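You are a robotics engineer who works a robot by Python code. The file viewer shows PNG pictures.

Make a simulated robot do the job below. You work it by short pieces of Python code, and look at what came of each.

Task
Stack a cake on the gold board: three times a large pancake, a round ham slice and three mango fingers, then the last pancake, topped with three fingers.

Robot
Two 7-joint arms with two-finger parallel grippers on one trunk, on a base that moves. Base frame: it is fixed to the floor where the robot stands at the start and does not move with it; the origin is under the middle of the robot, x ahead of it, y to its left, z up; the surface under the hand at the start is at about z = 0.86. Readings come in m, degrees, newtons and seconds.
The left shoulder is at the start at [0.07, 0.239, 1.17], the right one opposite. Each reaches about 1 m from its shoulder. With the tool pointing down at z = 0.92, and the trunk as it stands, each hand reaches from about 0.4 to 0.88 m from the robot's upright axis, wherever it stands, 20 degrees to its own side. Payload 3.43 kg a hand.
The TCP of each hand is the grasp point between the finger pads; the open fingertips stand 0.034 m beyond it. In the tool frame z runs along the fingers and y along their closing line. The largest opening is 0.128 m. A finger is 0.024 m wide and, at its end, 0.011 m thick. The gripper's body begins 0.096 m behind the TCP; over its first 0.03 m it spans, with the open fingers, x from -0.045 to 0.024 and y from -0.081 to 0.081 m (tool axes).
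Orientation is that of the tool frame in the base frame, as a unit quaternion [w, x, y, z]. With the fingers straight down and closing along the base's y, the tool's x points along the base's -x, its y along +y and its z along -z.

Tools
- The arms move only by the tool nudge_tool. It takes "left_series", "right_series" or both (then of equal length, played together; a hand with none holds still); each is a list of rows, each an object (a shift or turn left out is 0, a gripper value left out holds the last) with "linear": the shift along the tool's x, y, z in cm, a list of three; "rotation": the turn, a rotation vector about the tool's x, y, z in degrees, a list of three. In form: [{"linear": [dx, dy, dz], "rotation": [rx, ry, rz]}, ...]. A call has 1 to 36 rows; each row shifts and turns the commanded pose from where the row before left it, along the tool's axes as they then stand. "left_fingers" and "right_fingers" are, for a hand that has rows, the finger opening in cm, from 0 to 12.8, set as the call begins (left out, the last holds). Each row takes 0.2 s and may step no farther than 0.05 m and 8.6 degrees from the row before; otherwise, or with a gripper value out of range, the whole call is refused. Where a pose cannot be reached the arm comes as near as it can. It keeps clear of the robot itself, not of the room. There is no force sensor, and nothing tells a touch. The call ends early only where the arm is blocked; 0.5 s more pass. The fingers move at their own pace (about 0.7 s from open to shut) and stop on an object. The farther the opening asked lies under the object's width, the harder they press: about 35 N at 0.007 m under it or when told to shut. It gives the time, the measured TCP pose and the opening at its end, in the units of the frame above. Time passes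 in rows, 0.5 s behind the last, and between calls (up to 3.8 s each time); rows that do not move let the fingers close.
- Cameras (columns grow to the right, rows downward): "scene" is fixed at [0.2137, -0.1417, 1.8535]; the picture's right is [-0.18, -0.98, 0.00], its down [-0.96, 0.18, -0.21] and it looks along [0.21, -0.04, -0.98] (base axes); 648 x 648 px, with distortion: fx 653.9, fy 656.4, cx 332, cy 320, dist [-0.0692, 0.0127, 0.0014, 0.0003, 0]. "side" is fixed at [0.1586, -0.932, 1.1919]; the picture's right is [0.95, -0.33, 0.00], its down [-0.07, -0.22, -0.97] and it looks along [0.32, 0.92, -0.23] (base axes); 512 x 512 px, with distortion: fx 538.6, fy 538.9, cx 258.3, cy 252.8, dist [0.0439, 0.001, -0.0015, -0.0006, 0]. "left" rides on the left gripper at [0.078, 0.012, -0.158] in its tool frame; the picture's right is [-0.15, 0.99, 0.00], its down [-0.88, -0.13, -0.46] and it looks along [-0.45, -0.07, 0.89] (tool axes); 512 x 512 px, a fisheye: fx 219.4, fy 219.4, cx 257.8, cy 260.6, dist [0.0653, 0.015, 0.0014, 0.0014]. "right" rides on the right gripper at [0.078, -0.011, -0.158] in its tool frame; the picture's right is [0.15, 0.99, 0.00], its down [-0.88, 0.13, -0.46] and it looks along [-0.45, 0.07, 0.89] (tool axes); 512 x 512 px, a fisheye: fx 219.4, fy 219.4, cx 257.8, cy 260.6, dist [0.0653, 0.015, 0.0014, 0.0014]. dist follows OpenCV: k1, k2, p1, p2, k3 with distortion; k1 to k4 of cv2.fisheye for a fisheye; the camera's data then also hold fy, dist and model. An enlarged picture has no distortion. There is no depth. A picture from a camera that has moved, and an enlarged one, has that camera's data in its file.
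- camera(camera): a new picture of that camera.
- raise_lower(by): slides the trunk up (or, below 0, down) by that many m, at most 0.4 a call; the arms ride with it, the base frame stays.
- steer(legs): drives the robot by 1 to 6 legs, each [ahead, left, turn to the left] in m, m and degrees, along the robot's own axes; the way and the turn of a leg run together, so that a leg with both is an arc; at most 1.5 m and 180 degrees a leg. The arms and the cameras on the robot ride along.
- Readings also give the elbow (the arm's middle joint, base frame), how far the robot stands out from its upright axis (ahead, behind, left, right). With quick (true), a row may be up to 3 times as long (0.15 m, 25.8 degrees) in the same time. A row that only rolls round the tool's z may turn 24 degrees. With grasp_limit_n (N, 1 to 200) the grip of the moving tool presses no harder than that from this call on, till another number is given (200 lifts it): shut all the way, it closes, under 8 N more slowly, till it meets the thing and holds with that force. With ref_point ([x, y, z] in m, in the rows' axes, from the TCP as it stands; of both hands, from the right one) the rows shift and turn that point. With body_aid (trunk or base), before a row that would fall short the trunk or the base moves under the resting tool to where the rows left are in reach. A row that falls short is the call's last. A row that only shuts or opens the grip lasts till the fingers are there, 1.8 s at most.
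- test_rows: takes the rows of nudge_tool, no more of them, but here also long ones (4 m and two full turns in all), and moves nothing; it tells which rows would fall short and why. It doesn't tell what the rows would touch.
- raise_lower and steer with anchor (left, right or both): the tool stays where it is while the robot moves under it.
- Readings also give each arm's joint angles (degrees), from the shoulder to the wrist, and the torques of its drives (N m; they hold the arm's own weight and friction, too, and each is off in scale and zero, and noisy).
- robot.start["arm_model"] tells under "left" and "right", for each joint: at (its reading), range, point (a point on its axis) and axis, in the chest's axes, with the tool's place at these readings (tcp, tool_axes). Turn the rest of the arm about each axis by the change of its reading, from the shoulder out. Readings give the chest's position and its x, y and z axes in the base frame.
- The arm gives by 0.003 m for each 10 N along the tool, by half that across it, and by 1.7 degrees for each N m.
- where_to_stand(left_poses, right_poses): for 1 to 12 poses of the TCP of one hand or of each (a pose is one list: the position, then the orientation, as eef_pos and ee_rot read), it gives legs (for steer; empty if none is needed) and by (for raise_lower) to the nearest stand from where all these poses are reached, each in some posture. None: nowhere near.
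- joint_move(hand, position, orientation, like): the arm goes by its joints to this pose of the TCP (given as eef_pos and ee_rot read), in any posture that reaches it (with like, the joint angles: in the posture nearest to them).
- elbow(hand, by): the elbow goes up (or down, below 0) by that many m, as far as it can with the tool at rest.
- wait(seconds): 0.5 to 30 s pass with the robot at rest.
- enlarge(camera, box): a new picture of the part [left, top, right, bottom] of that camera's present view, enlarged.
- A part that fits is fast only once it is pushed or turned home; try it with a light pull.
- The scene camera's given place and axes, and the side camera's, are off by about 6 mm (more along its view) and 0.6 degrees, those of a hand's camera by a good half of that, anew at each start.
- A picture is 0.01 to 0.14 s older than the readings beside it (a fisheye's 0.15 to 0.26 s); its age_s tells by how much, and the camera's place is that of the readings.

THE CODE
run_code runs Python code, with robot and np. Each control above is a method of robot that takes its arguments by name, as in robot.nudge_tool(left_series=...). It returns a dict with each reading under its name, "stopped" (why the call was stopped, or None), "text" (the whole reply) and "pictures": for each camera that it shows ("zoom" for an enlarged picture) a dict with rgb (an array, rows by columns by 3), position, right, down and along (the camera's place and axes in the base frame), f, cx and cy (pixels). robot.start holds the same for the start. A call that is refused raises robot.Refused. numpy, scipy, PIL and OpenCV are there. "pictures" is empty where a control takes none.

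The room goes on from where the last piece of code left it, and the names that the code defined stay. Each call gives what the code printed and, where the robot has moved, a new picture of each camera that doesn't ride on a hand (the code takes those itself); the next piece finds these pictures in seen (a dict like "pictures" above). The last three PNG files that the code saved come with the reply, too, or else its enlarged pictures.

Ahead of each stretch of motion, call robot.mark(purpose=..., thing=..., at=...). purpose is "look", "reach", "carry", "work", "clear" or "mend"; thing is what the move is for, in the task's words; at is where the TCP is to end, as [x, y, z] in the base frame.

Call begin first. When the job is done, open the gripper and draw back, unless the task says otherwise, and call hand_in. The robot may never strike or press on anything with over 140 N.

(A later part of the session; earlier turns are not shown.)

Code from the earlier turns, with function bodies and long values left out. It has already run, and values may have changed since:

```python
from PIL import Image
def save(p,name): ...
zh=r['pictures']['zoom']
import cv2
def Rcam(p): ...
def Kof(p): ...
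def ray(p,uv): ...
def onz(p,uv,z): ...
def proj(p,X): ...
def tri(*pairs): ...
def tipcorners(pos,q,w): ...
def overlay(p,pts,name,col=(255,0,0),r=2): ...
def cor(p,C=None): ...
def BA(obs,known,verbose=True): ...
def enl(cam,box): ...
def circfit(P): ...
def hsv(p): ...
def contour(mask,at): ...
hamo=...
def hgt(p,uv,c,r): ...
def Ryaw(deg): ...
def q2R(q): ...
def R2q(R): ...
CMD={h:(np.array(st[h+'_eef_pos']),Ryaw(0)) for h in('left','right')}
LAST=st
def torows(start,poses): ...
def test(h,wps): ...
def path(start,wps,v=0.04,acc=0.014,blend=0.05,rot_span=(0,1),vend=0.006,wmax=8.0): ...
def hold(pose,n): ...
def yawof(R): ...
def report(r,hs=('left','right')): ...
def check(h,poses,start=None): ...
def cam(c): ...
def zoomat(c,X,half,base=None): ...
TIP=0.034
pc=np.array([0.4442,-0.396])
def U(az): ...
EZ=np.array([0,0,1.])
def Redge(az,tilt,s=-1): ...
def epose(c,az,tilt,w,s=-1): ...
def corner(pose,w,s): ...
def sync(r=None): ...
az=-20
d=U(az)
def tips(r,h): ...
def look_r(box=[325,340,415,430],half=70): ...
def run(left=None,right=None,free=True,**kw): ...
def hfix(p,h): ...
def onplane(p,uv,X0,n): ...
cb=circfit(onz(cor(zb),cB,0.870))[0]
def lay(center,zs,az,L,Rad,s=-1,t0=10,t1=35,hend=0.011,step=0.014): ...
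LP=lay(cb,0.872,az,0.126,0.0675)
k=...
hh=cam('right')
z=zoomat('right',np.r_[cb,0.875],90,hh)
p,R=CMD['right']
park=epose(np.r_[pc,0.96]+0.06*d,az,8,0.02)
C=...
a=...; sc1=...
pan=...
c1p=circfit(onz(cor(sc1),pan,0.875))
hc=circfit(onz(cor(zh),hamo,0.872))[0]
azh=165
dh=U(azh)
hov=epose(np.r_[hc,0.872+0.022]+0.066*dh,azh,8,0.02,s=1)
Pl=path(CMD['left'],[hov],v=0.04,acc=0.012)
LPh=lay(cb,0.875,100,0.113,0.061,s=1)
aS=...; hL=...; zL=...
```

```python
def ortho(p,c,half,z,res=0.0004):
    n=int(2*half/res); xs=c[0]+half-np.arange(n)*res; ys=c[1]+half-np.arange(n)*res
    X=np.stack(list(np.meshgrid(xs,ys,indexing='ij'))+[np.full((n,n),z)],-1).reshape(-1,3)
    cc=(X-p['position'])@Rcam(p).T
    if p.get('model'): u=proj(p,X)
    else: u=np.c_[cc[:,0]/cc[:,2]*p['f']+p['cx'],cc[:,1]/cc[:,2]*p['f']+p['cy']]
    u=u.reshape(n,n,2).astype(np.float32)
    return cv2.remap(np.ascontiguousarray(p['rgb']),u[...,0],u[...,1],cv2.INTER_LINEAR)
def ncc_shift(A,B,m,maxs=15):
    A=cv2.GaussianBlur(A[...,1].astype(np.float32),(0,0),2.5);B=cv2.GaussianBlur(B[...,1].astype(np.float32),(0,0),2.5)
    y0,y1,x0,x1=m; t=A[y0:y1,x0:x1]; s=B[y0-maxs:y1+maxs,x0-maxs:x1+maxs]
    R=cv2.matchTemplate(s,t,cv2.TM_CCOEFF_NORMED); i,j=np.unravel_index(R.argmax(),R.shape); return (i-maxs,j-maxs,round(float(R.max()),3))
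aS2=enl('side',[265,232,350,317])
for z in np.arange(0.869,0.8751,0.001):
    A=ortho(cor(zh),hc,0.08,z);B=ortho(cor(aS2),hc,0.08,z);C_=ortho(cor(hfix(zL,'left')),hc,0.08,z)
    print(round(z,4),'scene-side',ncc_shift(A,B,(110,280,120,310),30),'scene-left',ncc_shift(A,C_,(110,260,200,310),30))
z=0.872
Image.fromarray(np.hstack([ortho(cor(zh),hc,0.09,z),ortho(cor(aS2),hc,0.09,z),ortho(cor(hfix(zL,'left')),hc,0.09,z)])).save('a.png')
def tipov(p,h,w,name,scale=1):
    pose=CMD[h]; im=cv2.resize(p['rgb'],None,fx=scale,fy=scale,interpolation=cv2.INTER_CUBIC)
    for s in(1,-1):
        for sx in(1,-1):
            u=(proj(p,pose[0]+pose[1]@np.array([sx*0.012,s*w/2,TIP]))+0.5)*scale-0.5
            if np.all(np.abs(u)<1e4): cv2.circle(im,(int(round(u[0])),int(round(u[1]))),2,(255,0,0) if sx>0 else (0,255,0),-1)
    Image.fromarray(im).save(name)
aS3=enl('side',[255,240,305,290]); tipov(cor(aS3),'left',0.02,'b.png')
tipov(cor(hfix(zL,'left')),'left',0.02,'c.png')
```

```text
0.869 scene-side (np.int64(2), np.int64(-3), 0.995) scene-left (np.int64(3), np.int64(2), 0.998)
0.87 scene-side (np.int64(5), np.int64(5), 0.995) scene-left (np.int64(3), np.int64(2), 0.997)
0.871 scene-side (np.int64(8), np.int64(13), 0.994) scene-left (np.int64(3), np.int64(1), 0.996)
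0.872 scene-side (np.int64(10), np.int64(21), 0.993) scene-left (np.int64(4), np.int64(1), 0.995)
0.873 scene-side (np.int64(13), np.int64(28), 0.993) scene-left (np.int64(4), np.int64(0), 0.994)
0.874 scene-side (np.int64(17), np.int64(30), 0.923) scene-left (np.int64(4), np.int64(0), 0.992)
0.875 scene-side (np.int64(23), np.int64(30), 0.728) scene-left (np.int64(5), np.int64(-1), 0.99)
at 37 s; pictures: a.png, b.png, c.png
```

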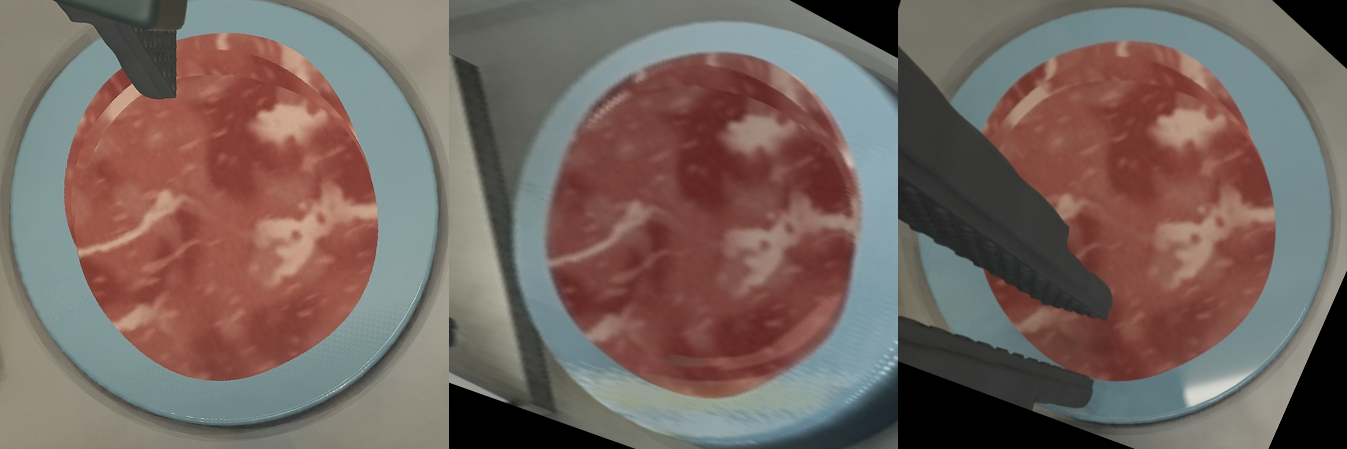

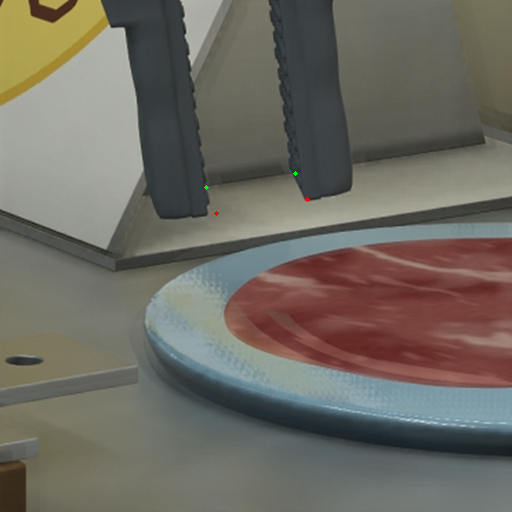

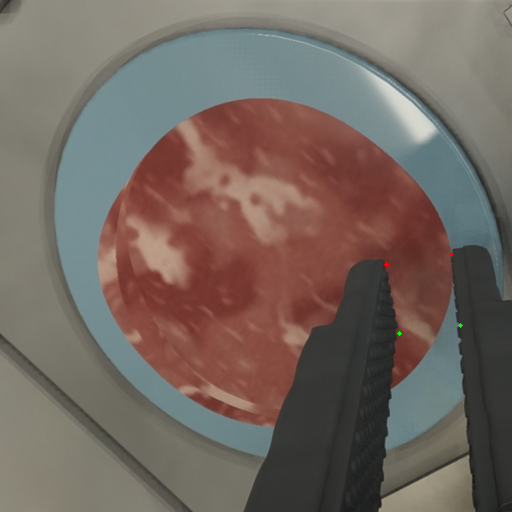

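```python
def enh(im,lo=1,hi=99):
    im=im.astype(np.float32); a,b=np.percentile(im,lo),np.percentile(im,hi); return np.clip((im-a)/(b-a)*255,0,255).astype(np.uint8)
z=0.8692
aS4=enl('side',[265,245,315,295])
Image.fromarray(cv2.resize(enh(aS4['rgb'][150:420]),None,fx=2,fy=2,interpolation=cv2.INTER_CUBIC)).save('a.png')
Image.fromarray(np.hstack([enh(ortho(cor(zh),hc,0.1,z)),enh(ortho(cor(aS),hc,0.1,z))])).save('b.png')
zL2=zoomat('left',np.r_[hc,0.869]+0.05*U(-150),42,hL); Image.fromarray(enh(zL2['rgb'])).save('c.png')
```

```text
at 37 s; pictures: a.png, b.png, c.png
```

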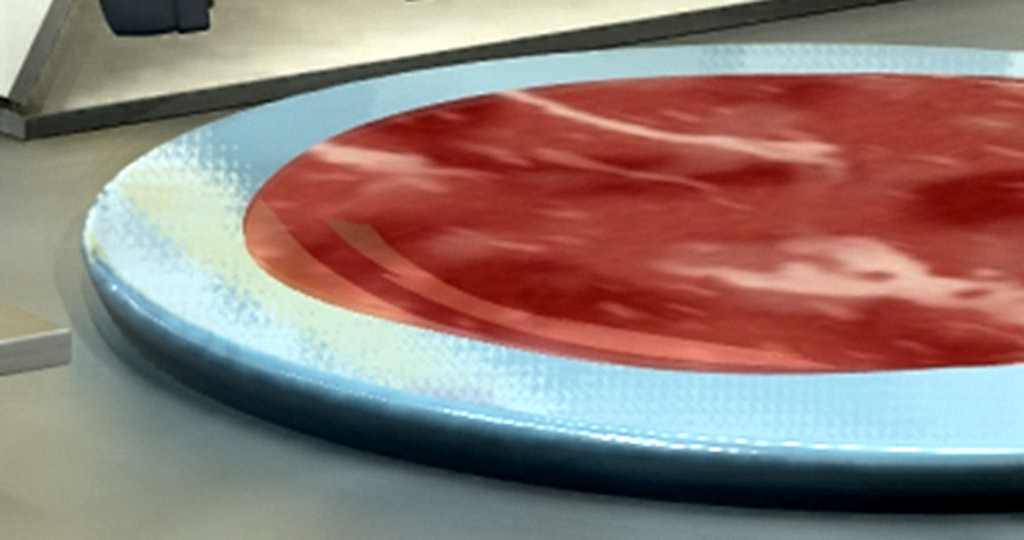

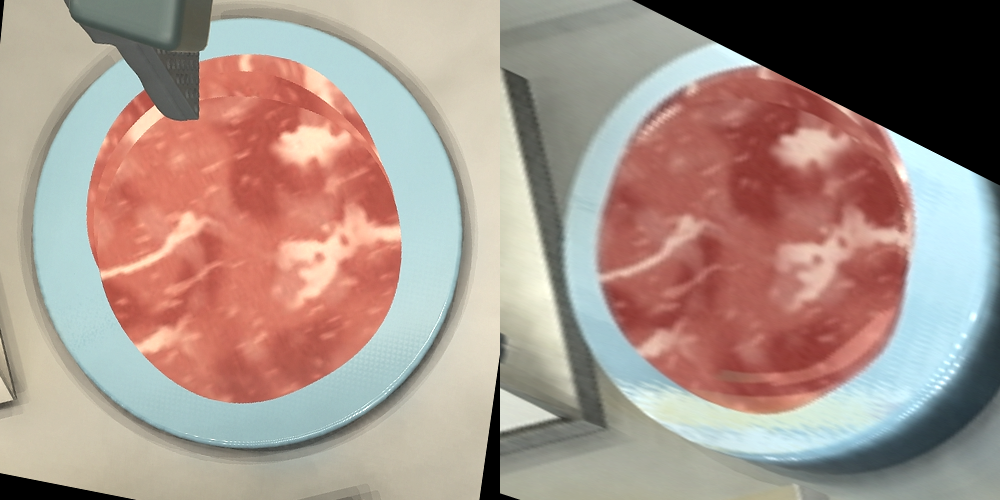

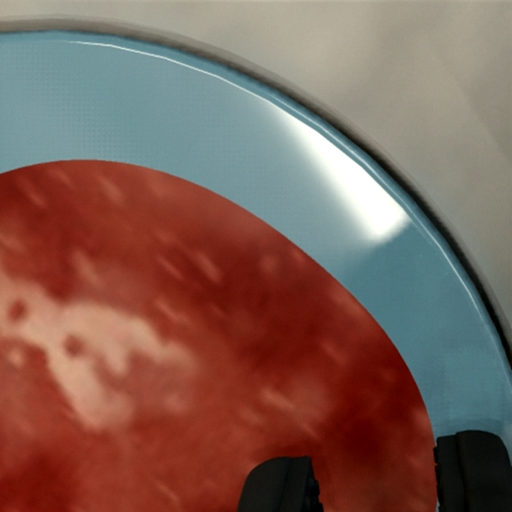

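```python
hR=cam('right'); print(proj(cor(hR),np.r_[hc,0.869])); save(hR,'a.png')
zc=enl('scene',[50,172,158,280]); Image.fromarray(enh(zc['rgb'])).save('b.png')
aS5=enl('side',[300,245,350,295])
Image.fromarray(cv2.resize(enh(aS5['rgb'][150:420]),None,fx=2,fy=2,interpolation=cv2.INTER_CUBIC)).save('c.png')
```

```text
[242.9529 417.9628]
at 37 s; pictures: a.png, b.png, c.png
```

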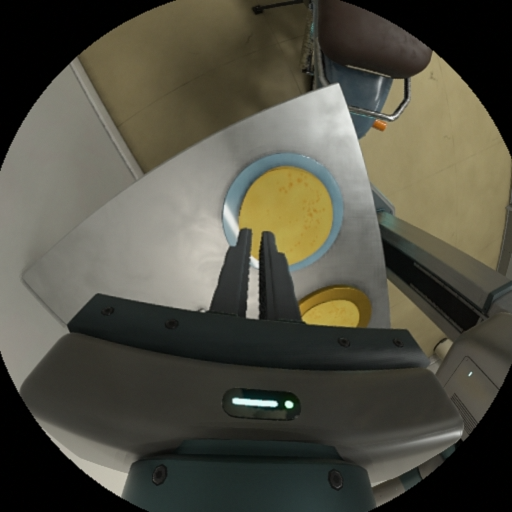

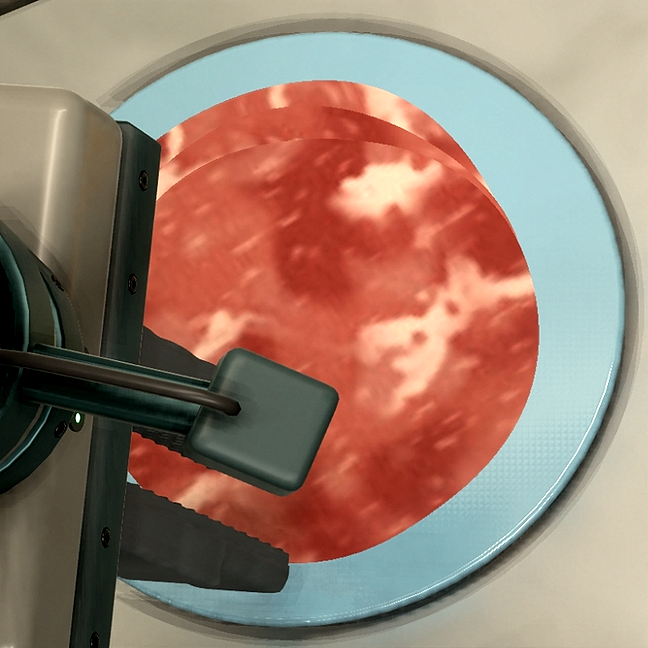

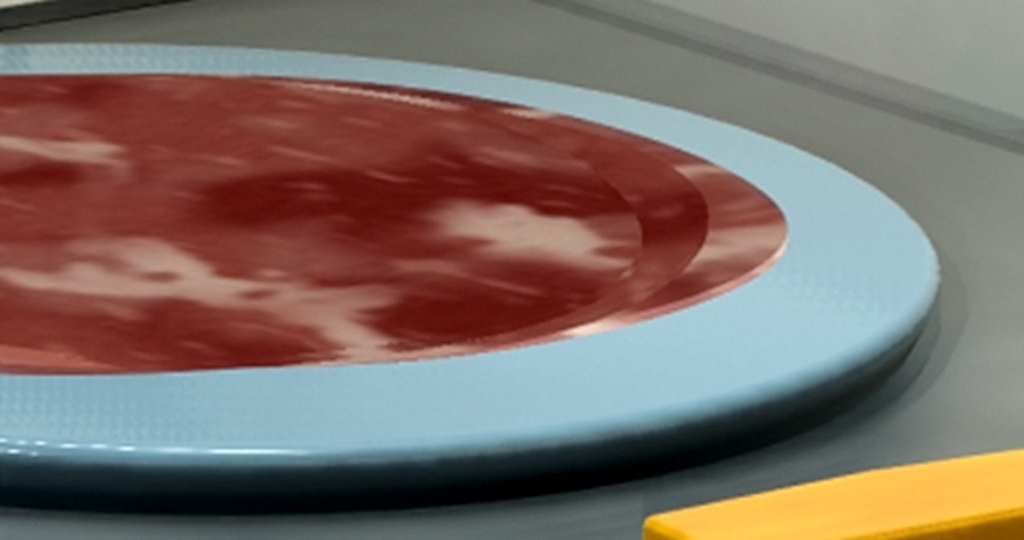

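```python
from scipy import ndimage as ndi
def redmask(p):
    im=p['rgb'].astype(int); return (im[...,0]-im[...,2]>25)&(im[...,0]-im[...,1]>18)
def blobmask(mask,at):
    lab,n=ndi.label(mask); return ndi.binary_fill_holes(lab==lab[int(at[1]),int(at[0])])
def sdf(m): return ndi.distance_transform_edt(~m)-ndi.distance_transform_edt(m)
def rim_heights(ptop,mtop,pside,mside,c,zs=np.arange(0.86,0.885,0.0001),step=15,zguess=0.868):
    ct=max(cv2.findContours(mtop.astype(np.uint8),cv2.RETR_EXTERNAL,cv2.CHAIN_APPROX_NONE)[0],key=len).reshape(-1,2).astype(float)
    S=sdf(mside); X=onz(ptop,ct,zguess); an=np.degrees(np.arctan2(X[:,1]-c[1],X[:,0]-c[0])); out=[]
    for a0 in range(-180,180,step):
        i=np.argmin(np.abs((an-a0+180)%360-180)); best=None; vals=[]
        Xz=np.array([onz(ptop,[ct[i]],z) for z in zs]); u=proj(pside,Xz); v=ndi.map_coordinates(S,[u[:,1],u[:,0]],order=1,mode='nearest')
        j=np.argmin(np.abs(v)+np.abs(zs-zguess)*20); out.append((a0,round(float(np.linalg.norm(X[i,:2]-c))*1000,1),round(float(zs[j]),4),round(float(v[j]),1)))
    return out
mS=blobmask(redmask(aS2),proj(cor(aS2),np.r_[hc,0.869]))
mT=blobmask(redmask(zh),(324,324))
for o in rim_heights(cor(zh),mT,cor(aS2),mS,hc): print(o)
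print('left cam')
pL=cor(hfix(zL,'left')); mL=blobmask(redmask(zL),(250,200))
for o in rim_heights(pL,mL,cor(aS2),mS,hc): print(o)
im=zh['rgb'].astype(int); mP=blobmask((im[...,2]-im[...,0]>12)|mT,(324,324)); ct=contour(mP,(324,324)); X=onz(cor(zh),ct,0.865); sel=(ct[:,1]>200)|(ct[:,0]>300); cpl=circfit(X[sel]); print('plate',cpl)
im=cv2.resize(aS2['rgb'],None,fx=2,fy=2,interpolation=cv2.INTER_CUBIC)
for z,col in((0.860,(255,255,0)),(0.866,(255,0,0))):
    for t in np.linspace(0,2*np.pi,90):
        u=(proj(cor(aS2),np.r_[cpl[0]+cpl[1]*np.array([np.cos(t),np.sin(t)]),z])+0.5)*2-0.5; cv2.circle(im,(int(round(u[0])),int(round(u[1]))),1,col,-1)
Image.fromarray(im[300:720]).save('a.png')
```

```text
(-180, 60.3, 0.865, 0.2)
(-165, 58.7, 0.8661, 0.2)
(-150, 57.8, 0.8667, -0.1)
(-135, 58.4, 0.8669, 0.2)
(-120, 59.3, 0.8675, 0.0)
(-105, 60.0, 0.8684, 0.0)
(-90, 59.9, 0.8682, 0.1)
(-75, 60.4, 0.8674, -0.2)
(-60, 62.4, 0.8665, 0.2)
(-45, 67.0, 0.8663, 0.0)
(-30, 73.1, 0.8667, 0.1)
(-15, 77.5, 0.867, 2.8)
(0, 78.8, 0.8655, 0.1)
(15, 78.9, 0.8654, 0.1)
(30, 60.9, 0.8717, 0.0)
(45, 75.8, 0.8661, 0.1)
(60, 72.1, 0.8663, 0.2)
(75, 68.0, 0.8671, -0.1)
(90, 63.6, 0.8685, 0.0)
(105, 60.8, 0.8691, 0.1)
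(120, 60.1, 0.8695, 0.2)
(135, 59.8, 0.8695, 0.2)
(150, 60.3, 0.8695, 0.2)
(165, 61.0, 0.8718, -0.1)
left cam
(-180, 60.9, 0.8657, -0.2)
(-165, 59.7, 0.8664, 0.0)
(-150, 58.7, 0.8673, -0.0)
(-135, 59.5, 0.8673, -0.1)
(-120, 60.4, 0.8679, -0.3)
(-105, 60.8, 0.8686, 0.1)
(-90, 60.8, 0.8685, -0.2)
(-75, 61.2, 0.8676, -0.1)
(-60, 62.6, 0.8668, -0.2)
(-45, 66.5, 0.8663, 0.2)
(-30, 72.5, 0.8666, 0.0)
(-15, 76.3, 0.8675, 0.0)
(0, 76.9, 0.8665, -0.0)
(15, 76.7, 0.8666, 0.2)
(30, 75.6, 0.8665, 0.2)
(45, 73.5, 0.8666, -0.0)
(60, 53.9, 0.8717, 0.1)
(75, 28.7, 0.8788, -0.1)
(90, 23.0, 0.8807, -0.2)
(105, 24.8, 0.8806, -0.1)
(120, 59.5, 0.8698, 0.1)
(135, 43.2, 0.8775, 0.1)
(150, 60.3, 0.8697, -0.0)
(165, 24.9, 0.885, -1.4)
plate (array([0.6474, 0.1492]), np.float64(0.06534032457131508), np.float64(0.01529753311208526))
at 37 s; pictures: a.png
```

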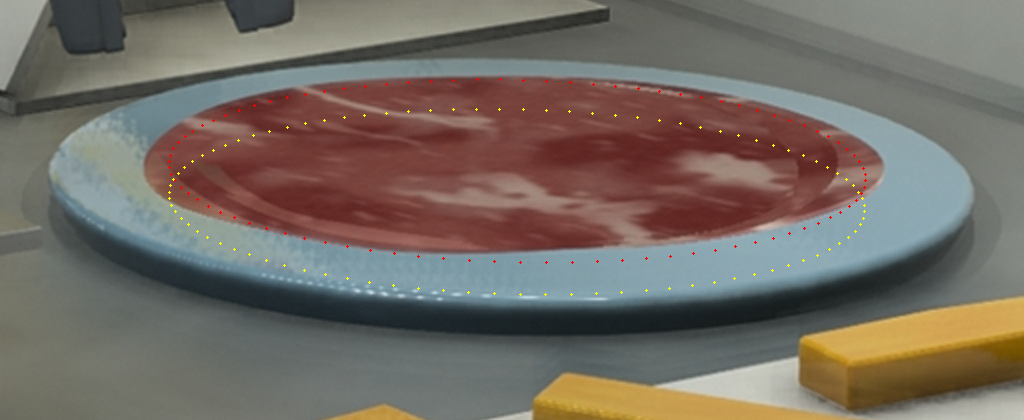

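```python
def sample(p,X):
    u=proj(p,X); g=p['rgb'][...,1].astype(np.float32); return ndi.map_coordinates(g,[u[:,1],u[:,0]],order=1,mode='nearest')
def local_z(pA,pB,c,rad,mask=None,zs=np.arange(0.864,0.873,0.0001),lat=(0,),view=None,z0=0.869):
    g=np.arange(-rad,rad+1e-9,0.0005); XY=np.array([(x,y) for x in g for y in g if x*x+y*y<=rad*rad])+c
    X=np.c_[XY,np.full(len(XY),z0)]; uA=proj(pA,X)
    if mask is not None: k=ndi.map_coordinates(mask.astype(float),[uA[:,1],uA[:,0]],order=0)>0.5; uA=uA[k]
    gA=cv2.GaussianBlur(pA['rgb'][...,1].astype(np.float32),(0,0),2.0); A=ndi.map_coordinates(gA,[uA[:,1],uA[:,0]],order=1); A=(A-A.mean())/A.std()
    best=(-1,)
    for l in lat:
        for z in zs:
            B=sample(pB,onz(pA,uA,z)+l*np.array(pB['right'])); s=float((A*(B-B.mean())).mean()/B.std())
            if s>best[0]: best=(round(s,3),round(float(z),4),round(float(l),4))
    return best
mTe=ndi.binary_erosion(mT,iterations=5)
pS=cor(aS2)
cen=local_z(cor(zh),pS,hc+[0.0,-0.02],0.025,lat=np.arange(-0.002,0.0021,0.0002),zs=np.arange(0.868,0.871,0.0001)); print('centre',cen)
for a0 in (90,105,120,135,150,165,180,195,210,225,240,255,270):
    print(a0,[local_z(cor(zh),pS,hc+rr*U(a0)[:2],0.008,mTe,lat=(cen[2],))[:2] for rr in(0.035,0.045,0.054)])
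im=zh['rgb'].astype(int); mP=ndi.binary_fill_holes(ndi.binary_closing((im[...,2]-im[...,0]>12)|mT,iterations=4)); ct=contour(mP,(324,324)); X=onz(cor(zh),ct,0.865); sel=(ct[:,1]>200)|(ct[:,0]>300); cpl=circfit(X[sel]); print('plate',cpl)
im=cv2.resize(aS2['rgb'],None,fx=2,fy=2,interpolation=cv2.INTER_CUBIC)
for z,col in((0.860,(255,255,0)),(0.8655,(255,0,0))):
    for t in np.linspace(0,2*np.pi,90):
        u=(proj(cor(aS2),np.r_[cpl[0]+cpl[1]*np.array([np.cos(t),np.sin(t)]),z])+0.5)*2-0.5; cv2.circle(im,(int(round(u[0])),int(round(u[1]))),1,col,-1)
Image.fromarray(im[300:720]).save('a.png')
```

```text
centre (0.997, 0.8693, -0.0012)
90 [(0.991, 0.8691), (0.997, 0.8691), (0.88, 0.8687)]
105 [(0.986, 0.8692), (0.994, 0.8691), (0.982, 0.8691)]
120 [(0.987, 0.8692), (0.987, 0.8693), (0.903, 0.869)]
135 [(0.978, 0.8693), (0.986, 0.8693), (0.967, 0.8691)]
150 [(0.985, 0.8694), (0.965, 0.8693), (0.828, 0.8689)]
165 [(0.977, 0.8694), (0.768, 0.87), (0.672, 0.8697)]
180 [(0.982, 0.8694), (0.728, 0.8696), (0.116, 0.8678)]
195 [(0.994, 0.8694), (0.699, 0.8701), (0.676, 0.8665)]
210 [(0.993, 0.8695), (0.87, 0.8695), (0.724, 0.8689)]
225 [(0.993, 0.8694), (0.954, 0.8693), (0.918, 0.8693)]
240 [(0.996, 0.8693), (0.972, 0.8694), (0.739, 0.8691)]
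255 [(0.996, 0.8693), (0.984, 0.8693), (0.974, 0.8692)]
270 [(0.995, 0.8693), (0.997, 0.8693), (0.998, 0.8693)]
plate (array([0.6455, 0.148 ]), np.float64(0.0850036368641257), np.float64(0.03270277074273091))
at 37 s; pictures: a.png
```

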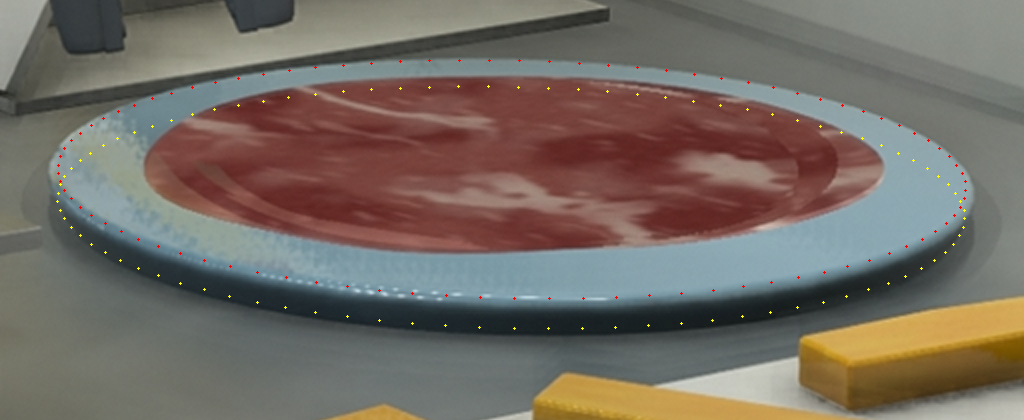

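```python
azh=150; dh=U(azh); Wh=0.025
g0=epose(np.r_[hc,0.8677]+0.0648*dh,azh,8,Wh,s=1)
robot.mark(purpose='reach',thing='round ham slice',at=list(g0[0]))
r=run(left=path(CMD['left'],[g0[0]+0.01*EZ,g0],v=0.012,acc=0.006,vend=0.001,blend=0.012,rot_span=(0,0.8)),lf=Wh*100)
def look_l(w,box=[258,245,308,295],half=45):
    a=enl('side',box); tipov(cor(a),'left',w,'a.png',2)
    hh=cam('left'); z=zoomat('left',corner(CMD['left'],0,1),half,hh); save(z,'b.png'); return a,z
a,z=look_l(Wh)
print(corner(CMD['left'],Wh,1),corner(CMD['left'],Wh,-1))
```

```text
left pos [0.5863, 0.1763, 0.9053] err mm [-2.2  1.4  2.2] rot err [0.14 0.07 0.18] yaw 60.0 grip 0.0249 q [88.3, 41.6, -91.8, 112.3, -97.9, 81.7, -48.5] tq [21.55, 0.14, 6.91, -0.87, -0.26, -0.06, 0.05]
t 38.7 stopped None chest [0.0047, -0.0014, 1.1674]
[0.5811 0.1792 0.8684] [0.6026 0.1668 0.8719]
at 39 s; pictures: scene, side, a.png, b.png
```

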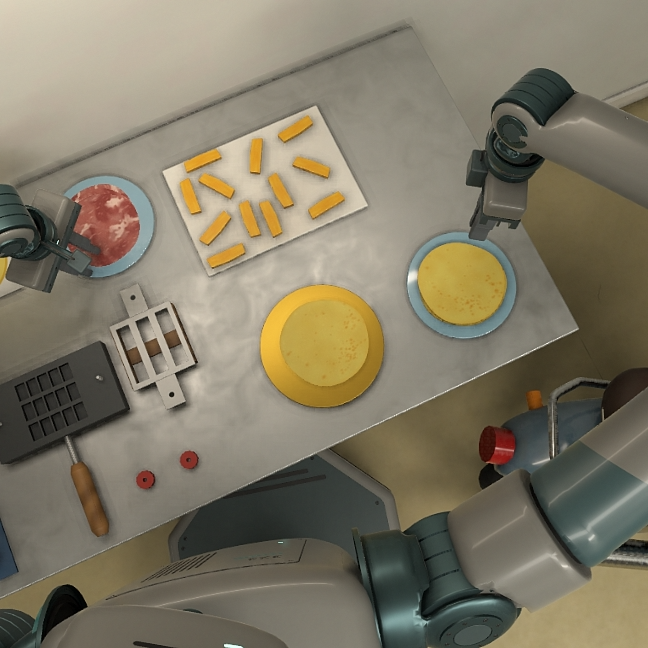

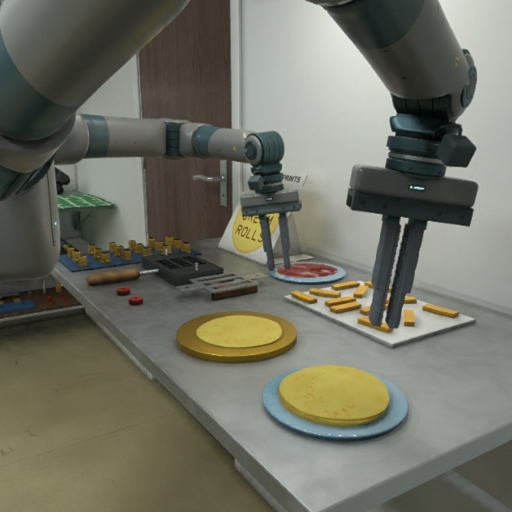

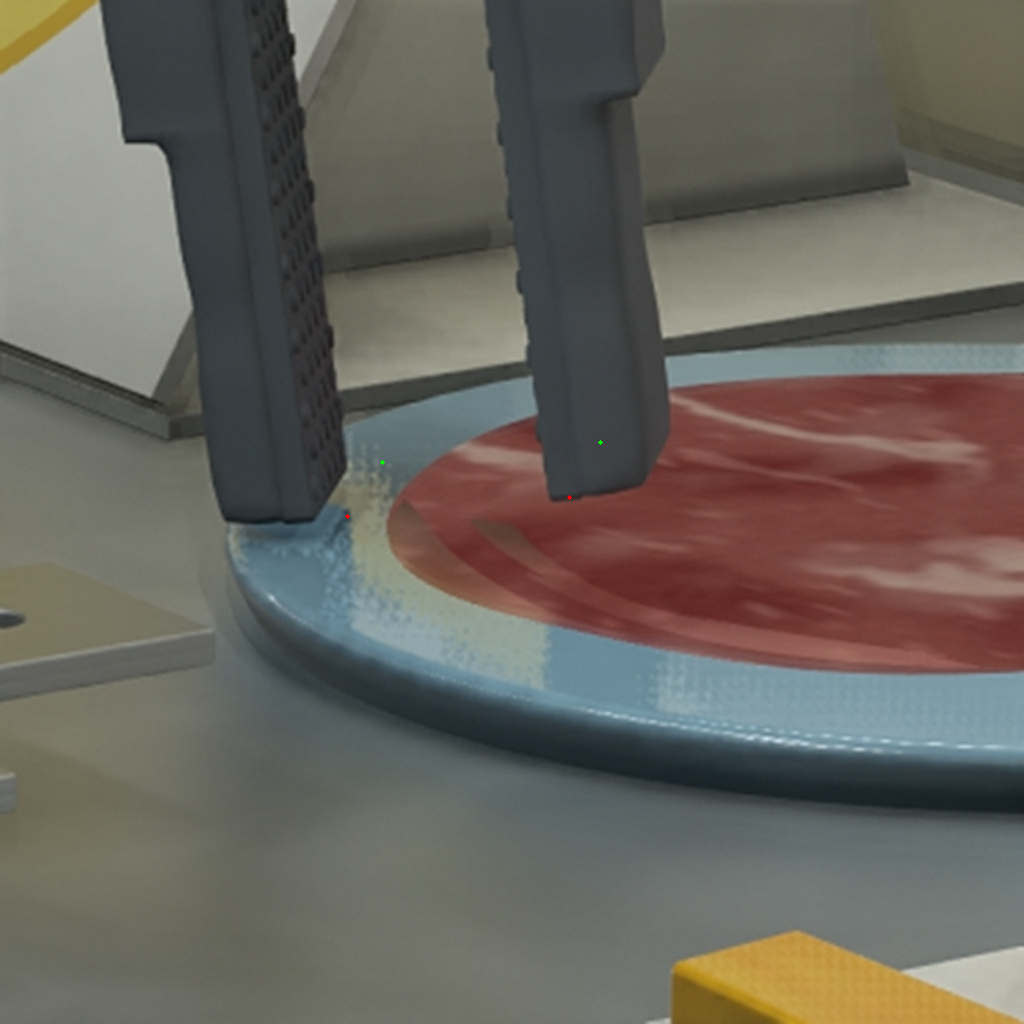

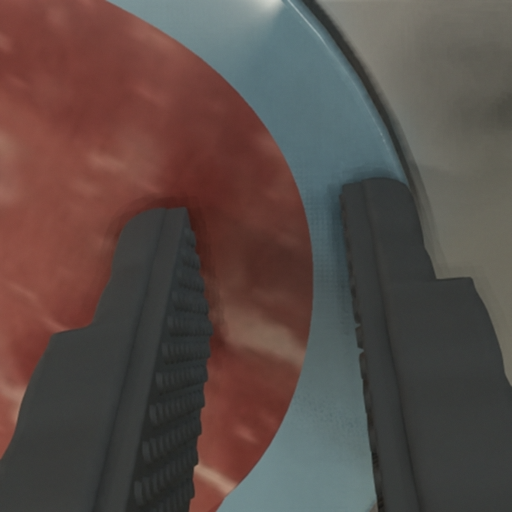

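```python
c=corner(CMD['left'],Wh,1); zc0=c[2]-0.0002
seq=[(0.062,0),(0.058,0),(0.055,0.0009),(0.051,0.0025),(0.047,0.0044),(0.045,0.0053)]
Q=[epose(np.r_[hc,zc0+dz]+rr*dh,azh,8,Wh,s=1) for rr,dz in seq]
robot.mark(purpose='work',thing='round ham slice',at=list(Q[-1][0]))
r=run(left=Q)
a,z=look_l(Wh,half=55)
print(corner(CMD['left'],Wh,1))
```

```text
left pos [0.6056, 0.1644, 0.9099] err mm [-0.1 -0.6  1. ] rot err [ 0.19 -0.02  0.29] yaw 60.0 grip 0.0249 q [88.6, 39.1, -91.4, 108.5, -97.2, 82.1, -49.8] tq [23.94, -2.12, 7.85, -1.33, 0.04, 0.16, -0.04]
t 40.2 stopped None chest [0.0047, -0.0015, 1.1674]
[0.599  0.1687 0.8738]
at 40 s; pictures: scene, side, a.png, b.png
```

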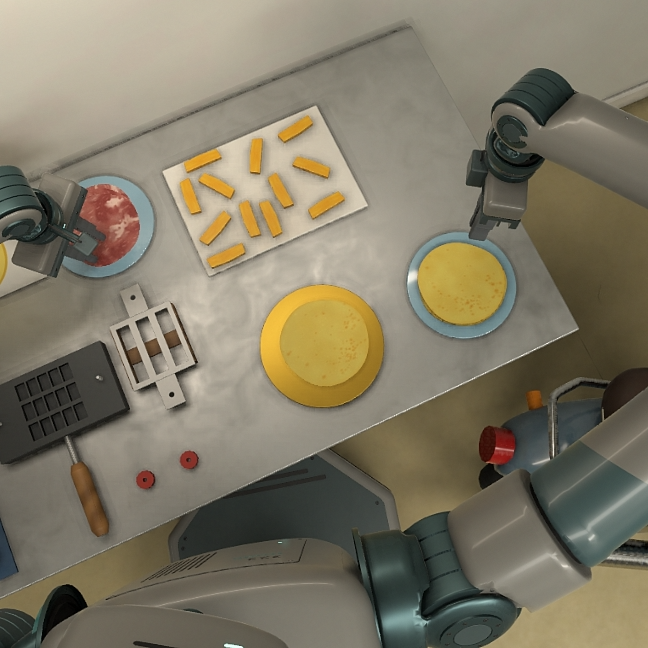

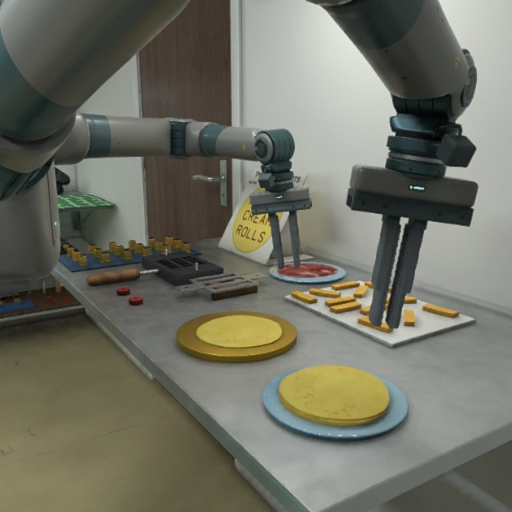

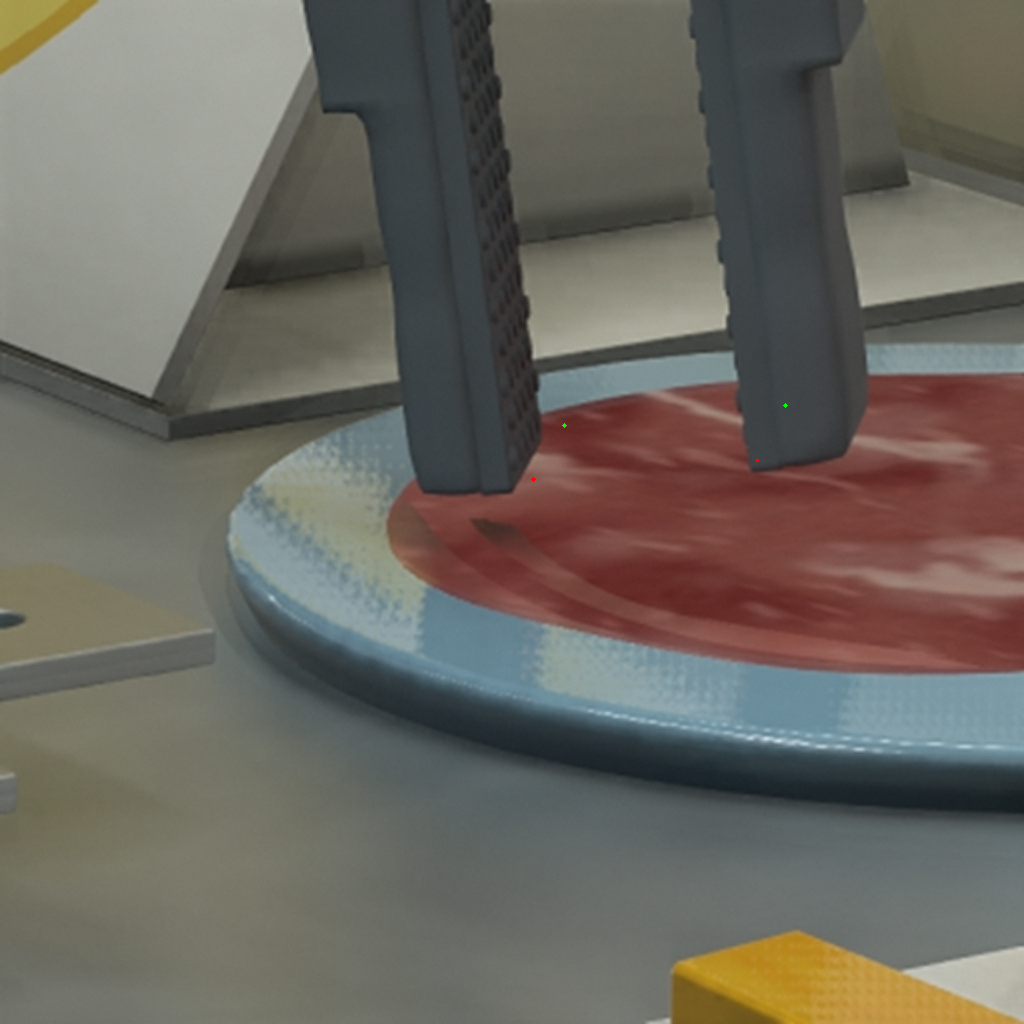

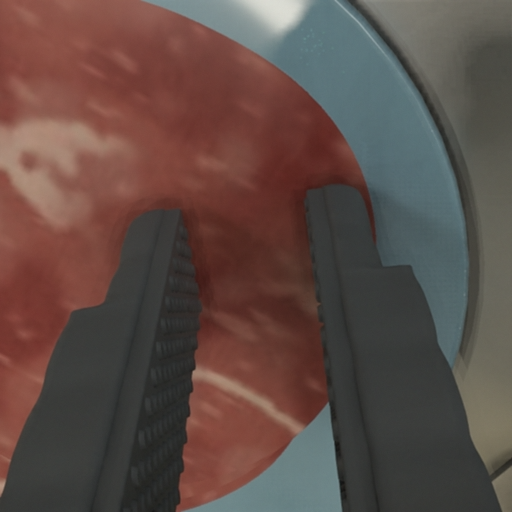

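```python
b=enl('side',[265,232,350,317])
df=np.abs(b['rgb'].astype(int)-aS2['rgb'].astype(int)).sum(2)
Image.fromarray(cv2.resize(np.clip(df*4,0,255).astype(np.uint8)[130:360],None,fx=2,fy=2)).save('a.png')
hL2=cam('left'); zL3=zoomat('left',np.r_[hc,0.869],85,hL2)
Image.fromarray(np.hstack([ortho(cor(zh),hc,0.1,0.8693),ortho(cor(hfix(zL3,'left')),hc,0.1,0.8693)])).save('b.png')
print(ncc_shift(ortho(cor(zh),hc,0.08,0.8693),ortho(cor(hfix(zL3,'left')),hc,0.08,0.8693),(110,220,220,310),30))
sc2=enl('scene',[50,172,158,280]); save(sc2,'c.png')
print(CMD['left'][0],LAST['left_eef_pos'])
```

```text
(np.int64(-6), np.int64(4), 0.993)
[0.6057 0.1648 0.9092] [0.6056, 0.1644, 0.9099]
at 40 s; pictures: a.png, b.png, c.png
```

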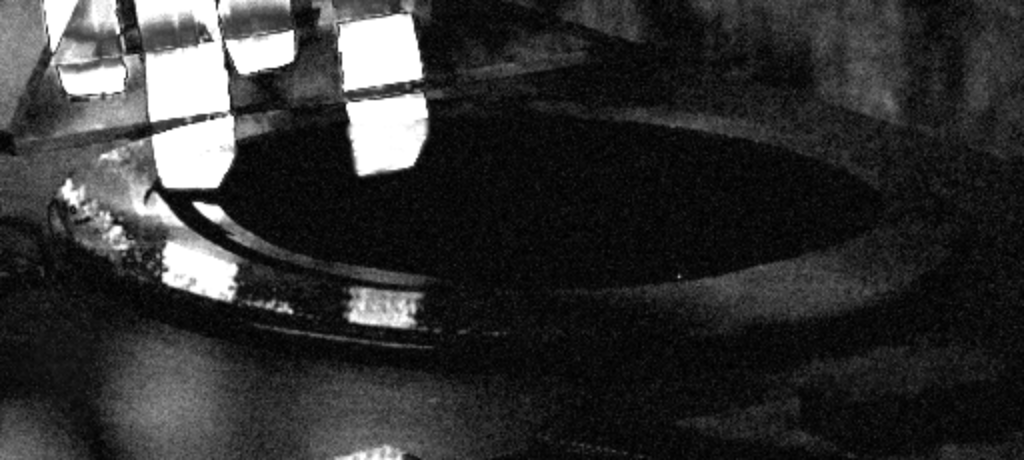

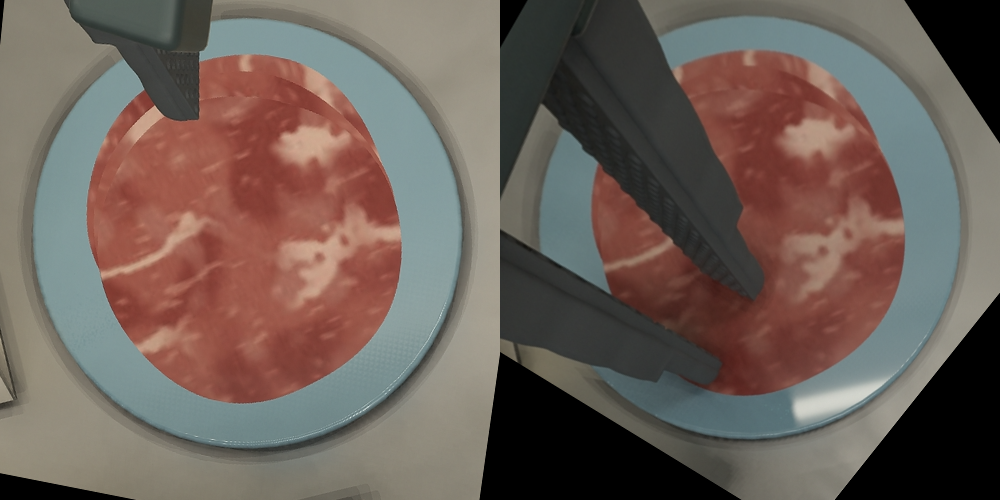

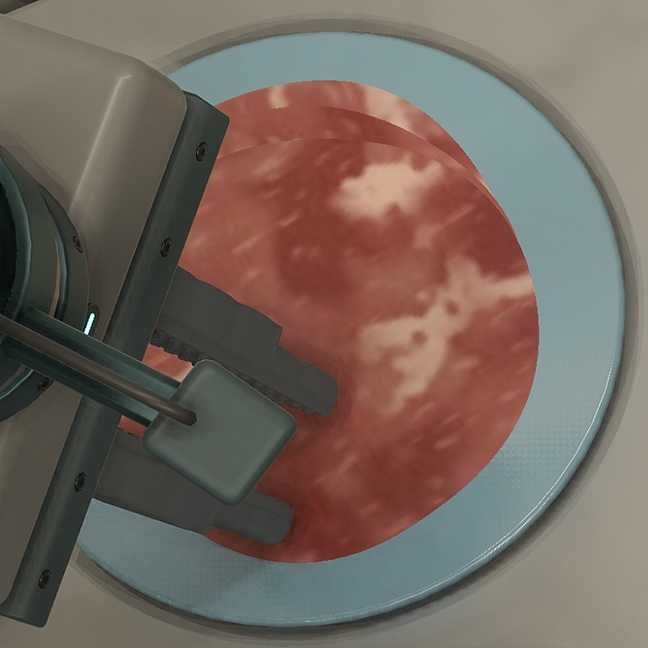

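```python
sc3=enl('scene',[80,225,130,275]); save(sc3,'a.png')
def shiftlat(p,l):
    q=dict(p); q['position']=np.array(p['position'])-l*np.array(p['right']); return q
A_=shiftlat(cor(a),-0.0012)
for nm,us,uc,s in(('outer',(510,493),(293,507),1),('inner',(751,470),(331,417),-1)):
    us=(np.array(us)+0.5)/2-0.5
    print(nm,tri((A_,us),(cor(sc2),uc)),CMD['left'][0]+CMD['left'][1]@np.array([0.012,s*0.0135,TIP]))
tipov(cor(sc3),'left',0.027,'b.png')
```

```text
outer (array([0.5916, 0.157 , 0.8728]), [0.0005, 0.0005]) [0.5922 0.1588 0.8736]
inner (array([0.6137, 0.1426, 0.877 ]), [0.0, 0.0]) [0.6154 0.1454 0.8774]
at 40 s; pictures: a.png, b.png
```

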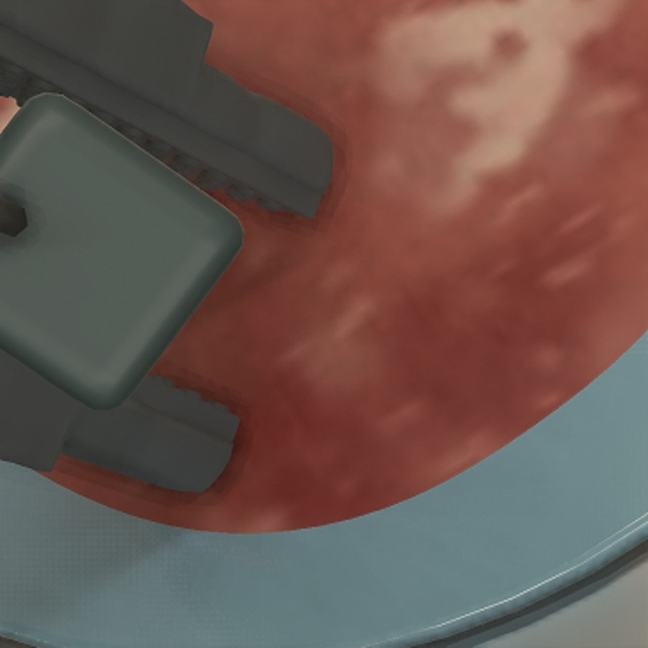

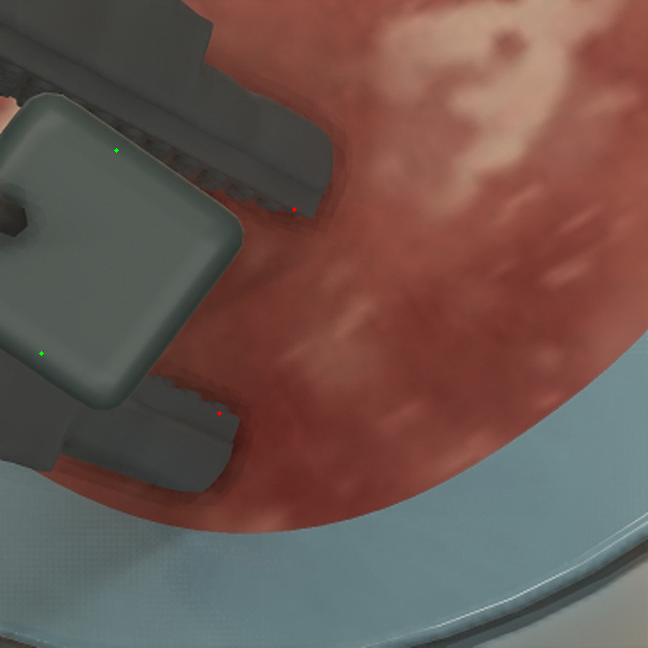

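```python
Wh=0.042; th=6
g0=epose(np.r_[hc,0.8653]+0.0648*dh,azh,th,Wh,s=1)
robot.mark(purpose='mend',thing='round ham slice',at=list(g0[0]))
r=run(left=path(CMD['left'],[g0[0]+0.008*EZ,g0],v=0.008,acc=0.005,vend=0.0005,blend=0.004,rot_span=(0,0.6)),lf=Wh*100,free=False)
a,z=look_l(Wh+0.002,box=[258,245,308,295],half=50)
sc3=enl('scene',[70,235,120,285]); tipov(cor(sc3),'left',Wh+0.002,'c.png')
print(corner(CMD['left'],Wh,1),corner(CMD['left'],Wh,-1))
```

```text
left pos [0.5965, 0.1704, 0.9042] err mm [-0.4  0.4  2.9] rot err [ 0.03 -0.22  0.12] yaw 60.0 grip 0.0421 q [88.3, 39.5, -91.7, 108.8, -96.3, 82.9, -50.1] tq [19.94, -0.24, 4.95, -1.85, -0.21, 0.32, -0.08]
t 41.2 stopped None chest [0.0042, -0.0022, 1.1665]
[0.5819 0.1787 0.8653] [0.6181 0.1578 0.8697]
at 41 s; pictures: scene, side, a.png, b.png, c.png
```

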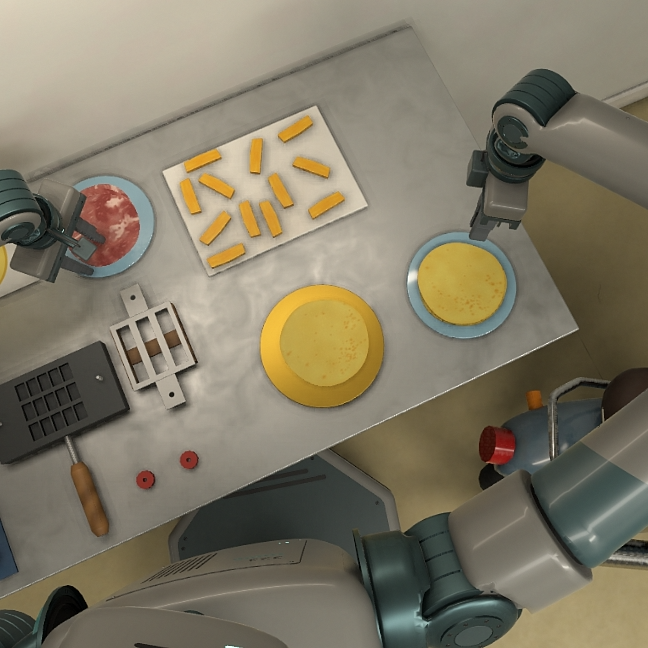

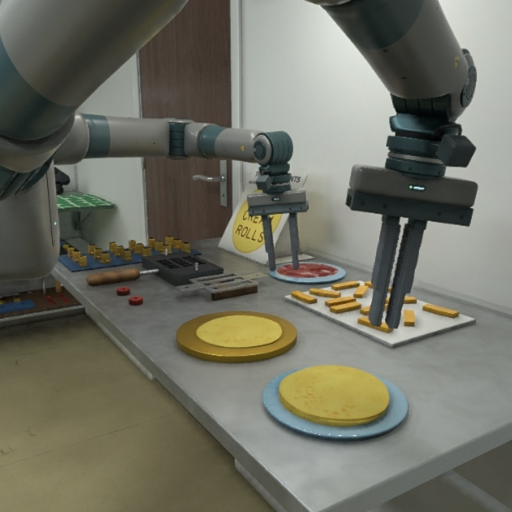

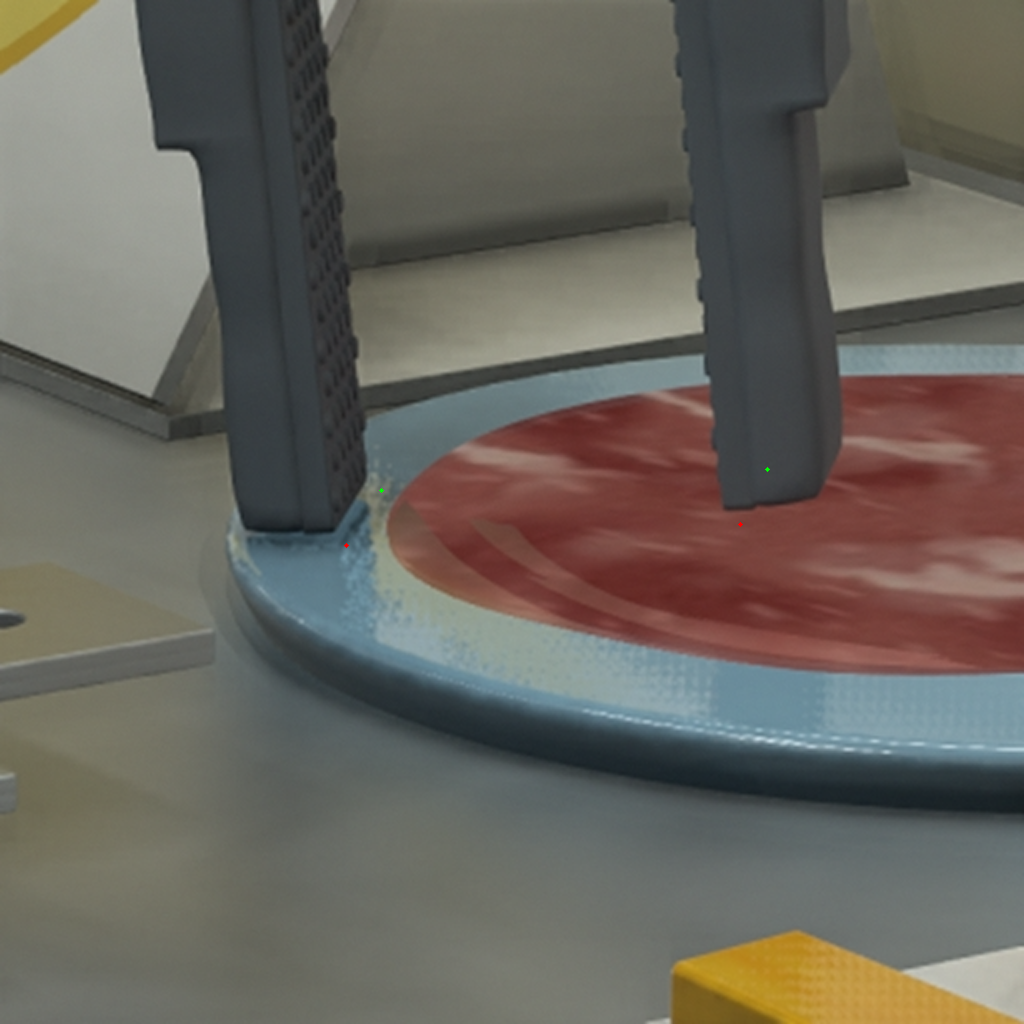

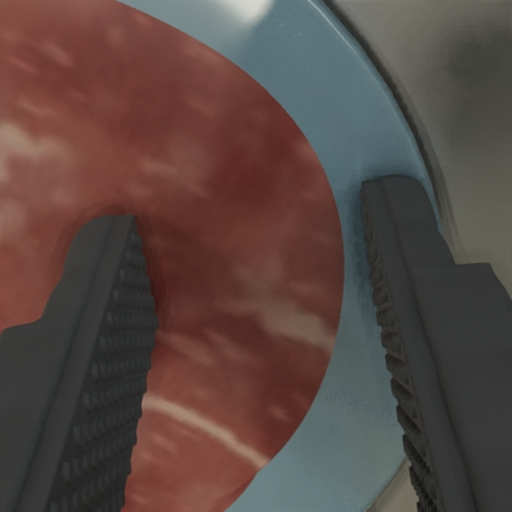

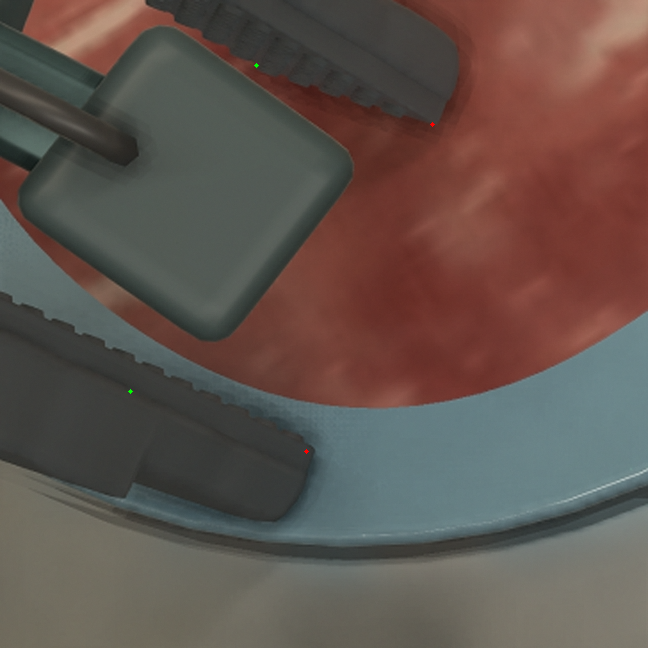

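```python
A_=shiftlat(cor(a),-0.0012)
for nm,us,uc,s in(('outer',(332,531),(314,450),1),('inner',(725,509),(437,123),-1)):
    us=(np.array(us)+0.5)/2-0.5
    print(nm,tri((A_,us),(cor(sc3),uc)),CMD['left'][0]+CMD['left'][1]@np.array([0.012,s*0.022,TIP]))
b=enl('side',[262,258,288,284]); Image.fromarray(enh(b['rgb'])).save('a.png')
b2=enl('side',[265,232,350,317])
df=np.abs(b2['rgb'].astype(int)-aS2['rgb'].astype(int)).sum(2)
Image.fromarray(cv2.resize(np.clip(df*4,0,255).astype(np.uint8)[130:360],None,fx=2,fy=2)).save('b.png')
```

```text
outer (array([0.5741, 0.1672, 0.8673]), [0.0001, 0.0001]) [0.575  0.1688 0.8652]
inner (array([0.612 , 0.1457, 0.8719]), [0.0, 0.0]) [0.6129 0.1469 0.8698]
at 41 s; pictures: a.png, b.png
```

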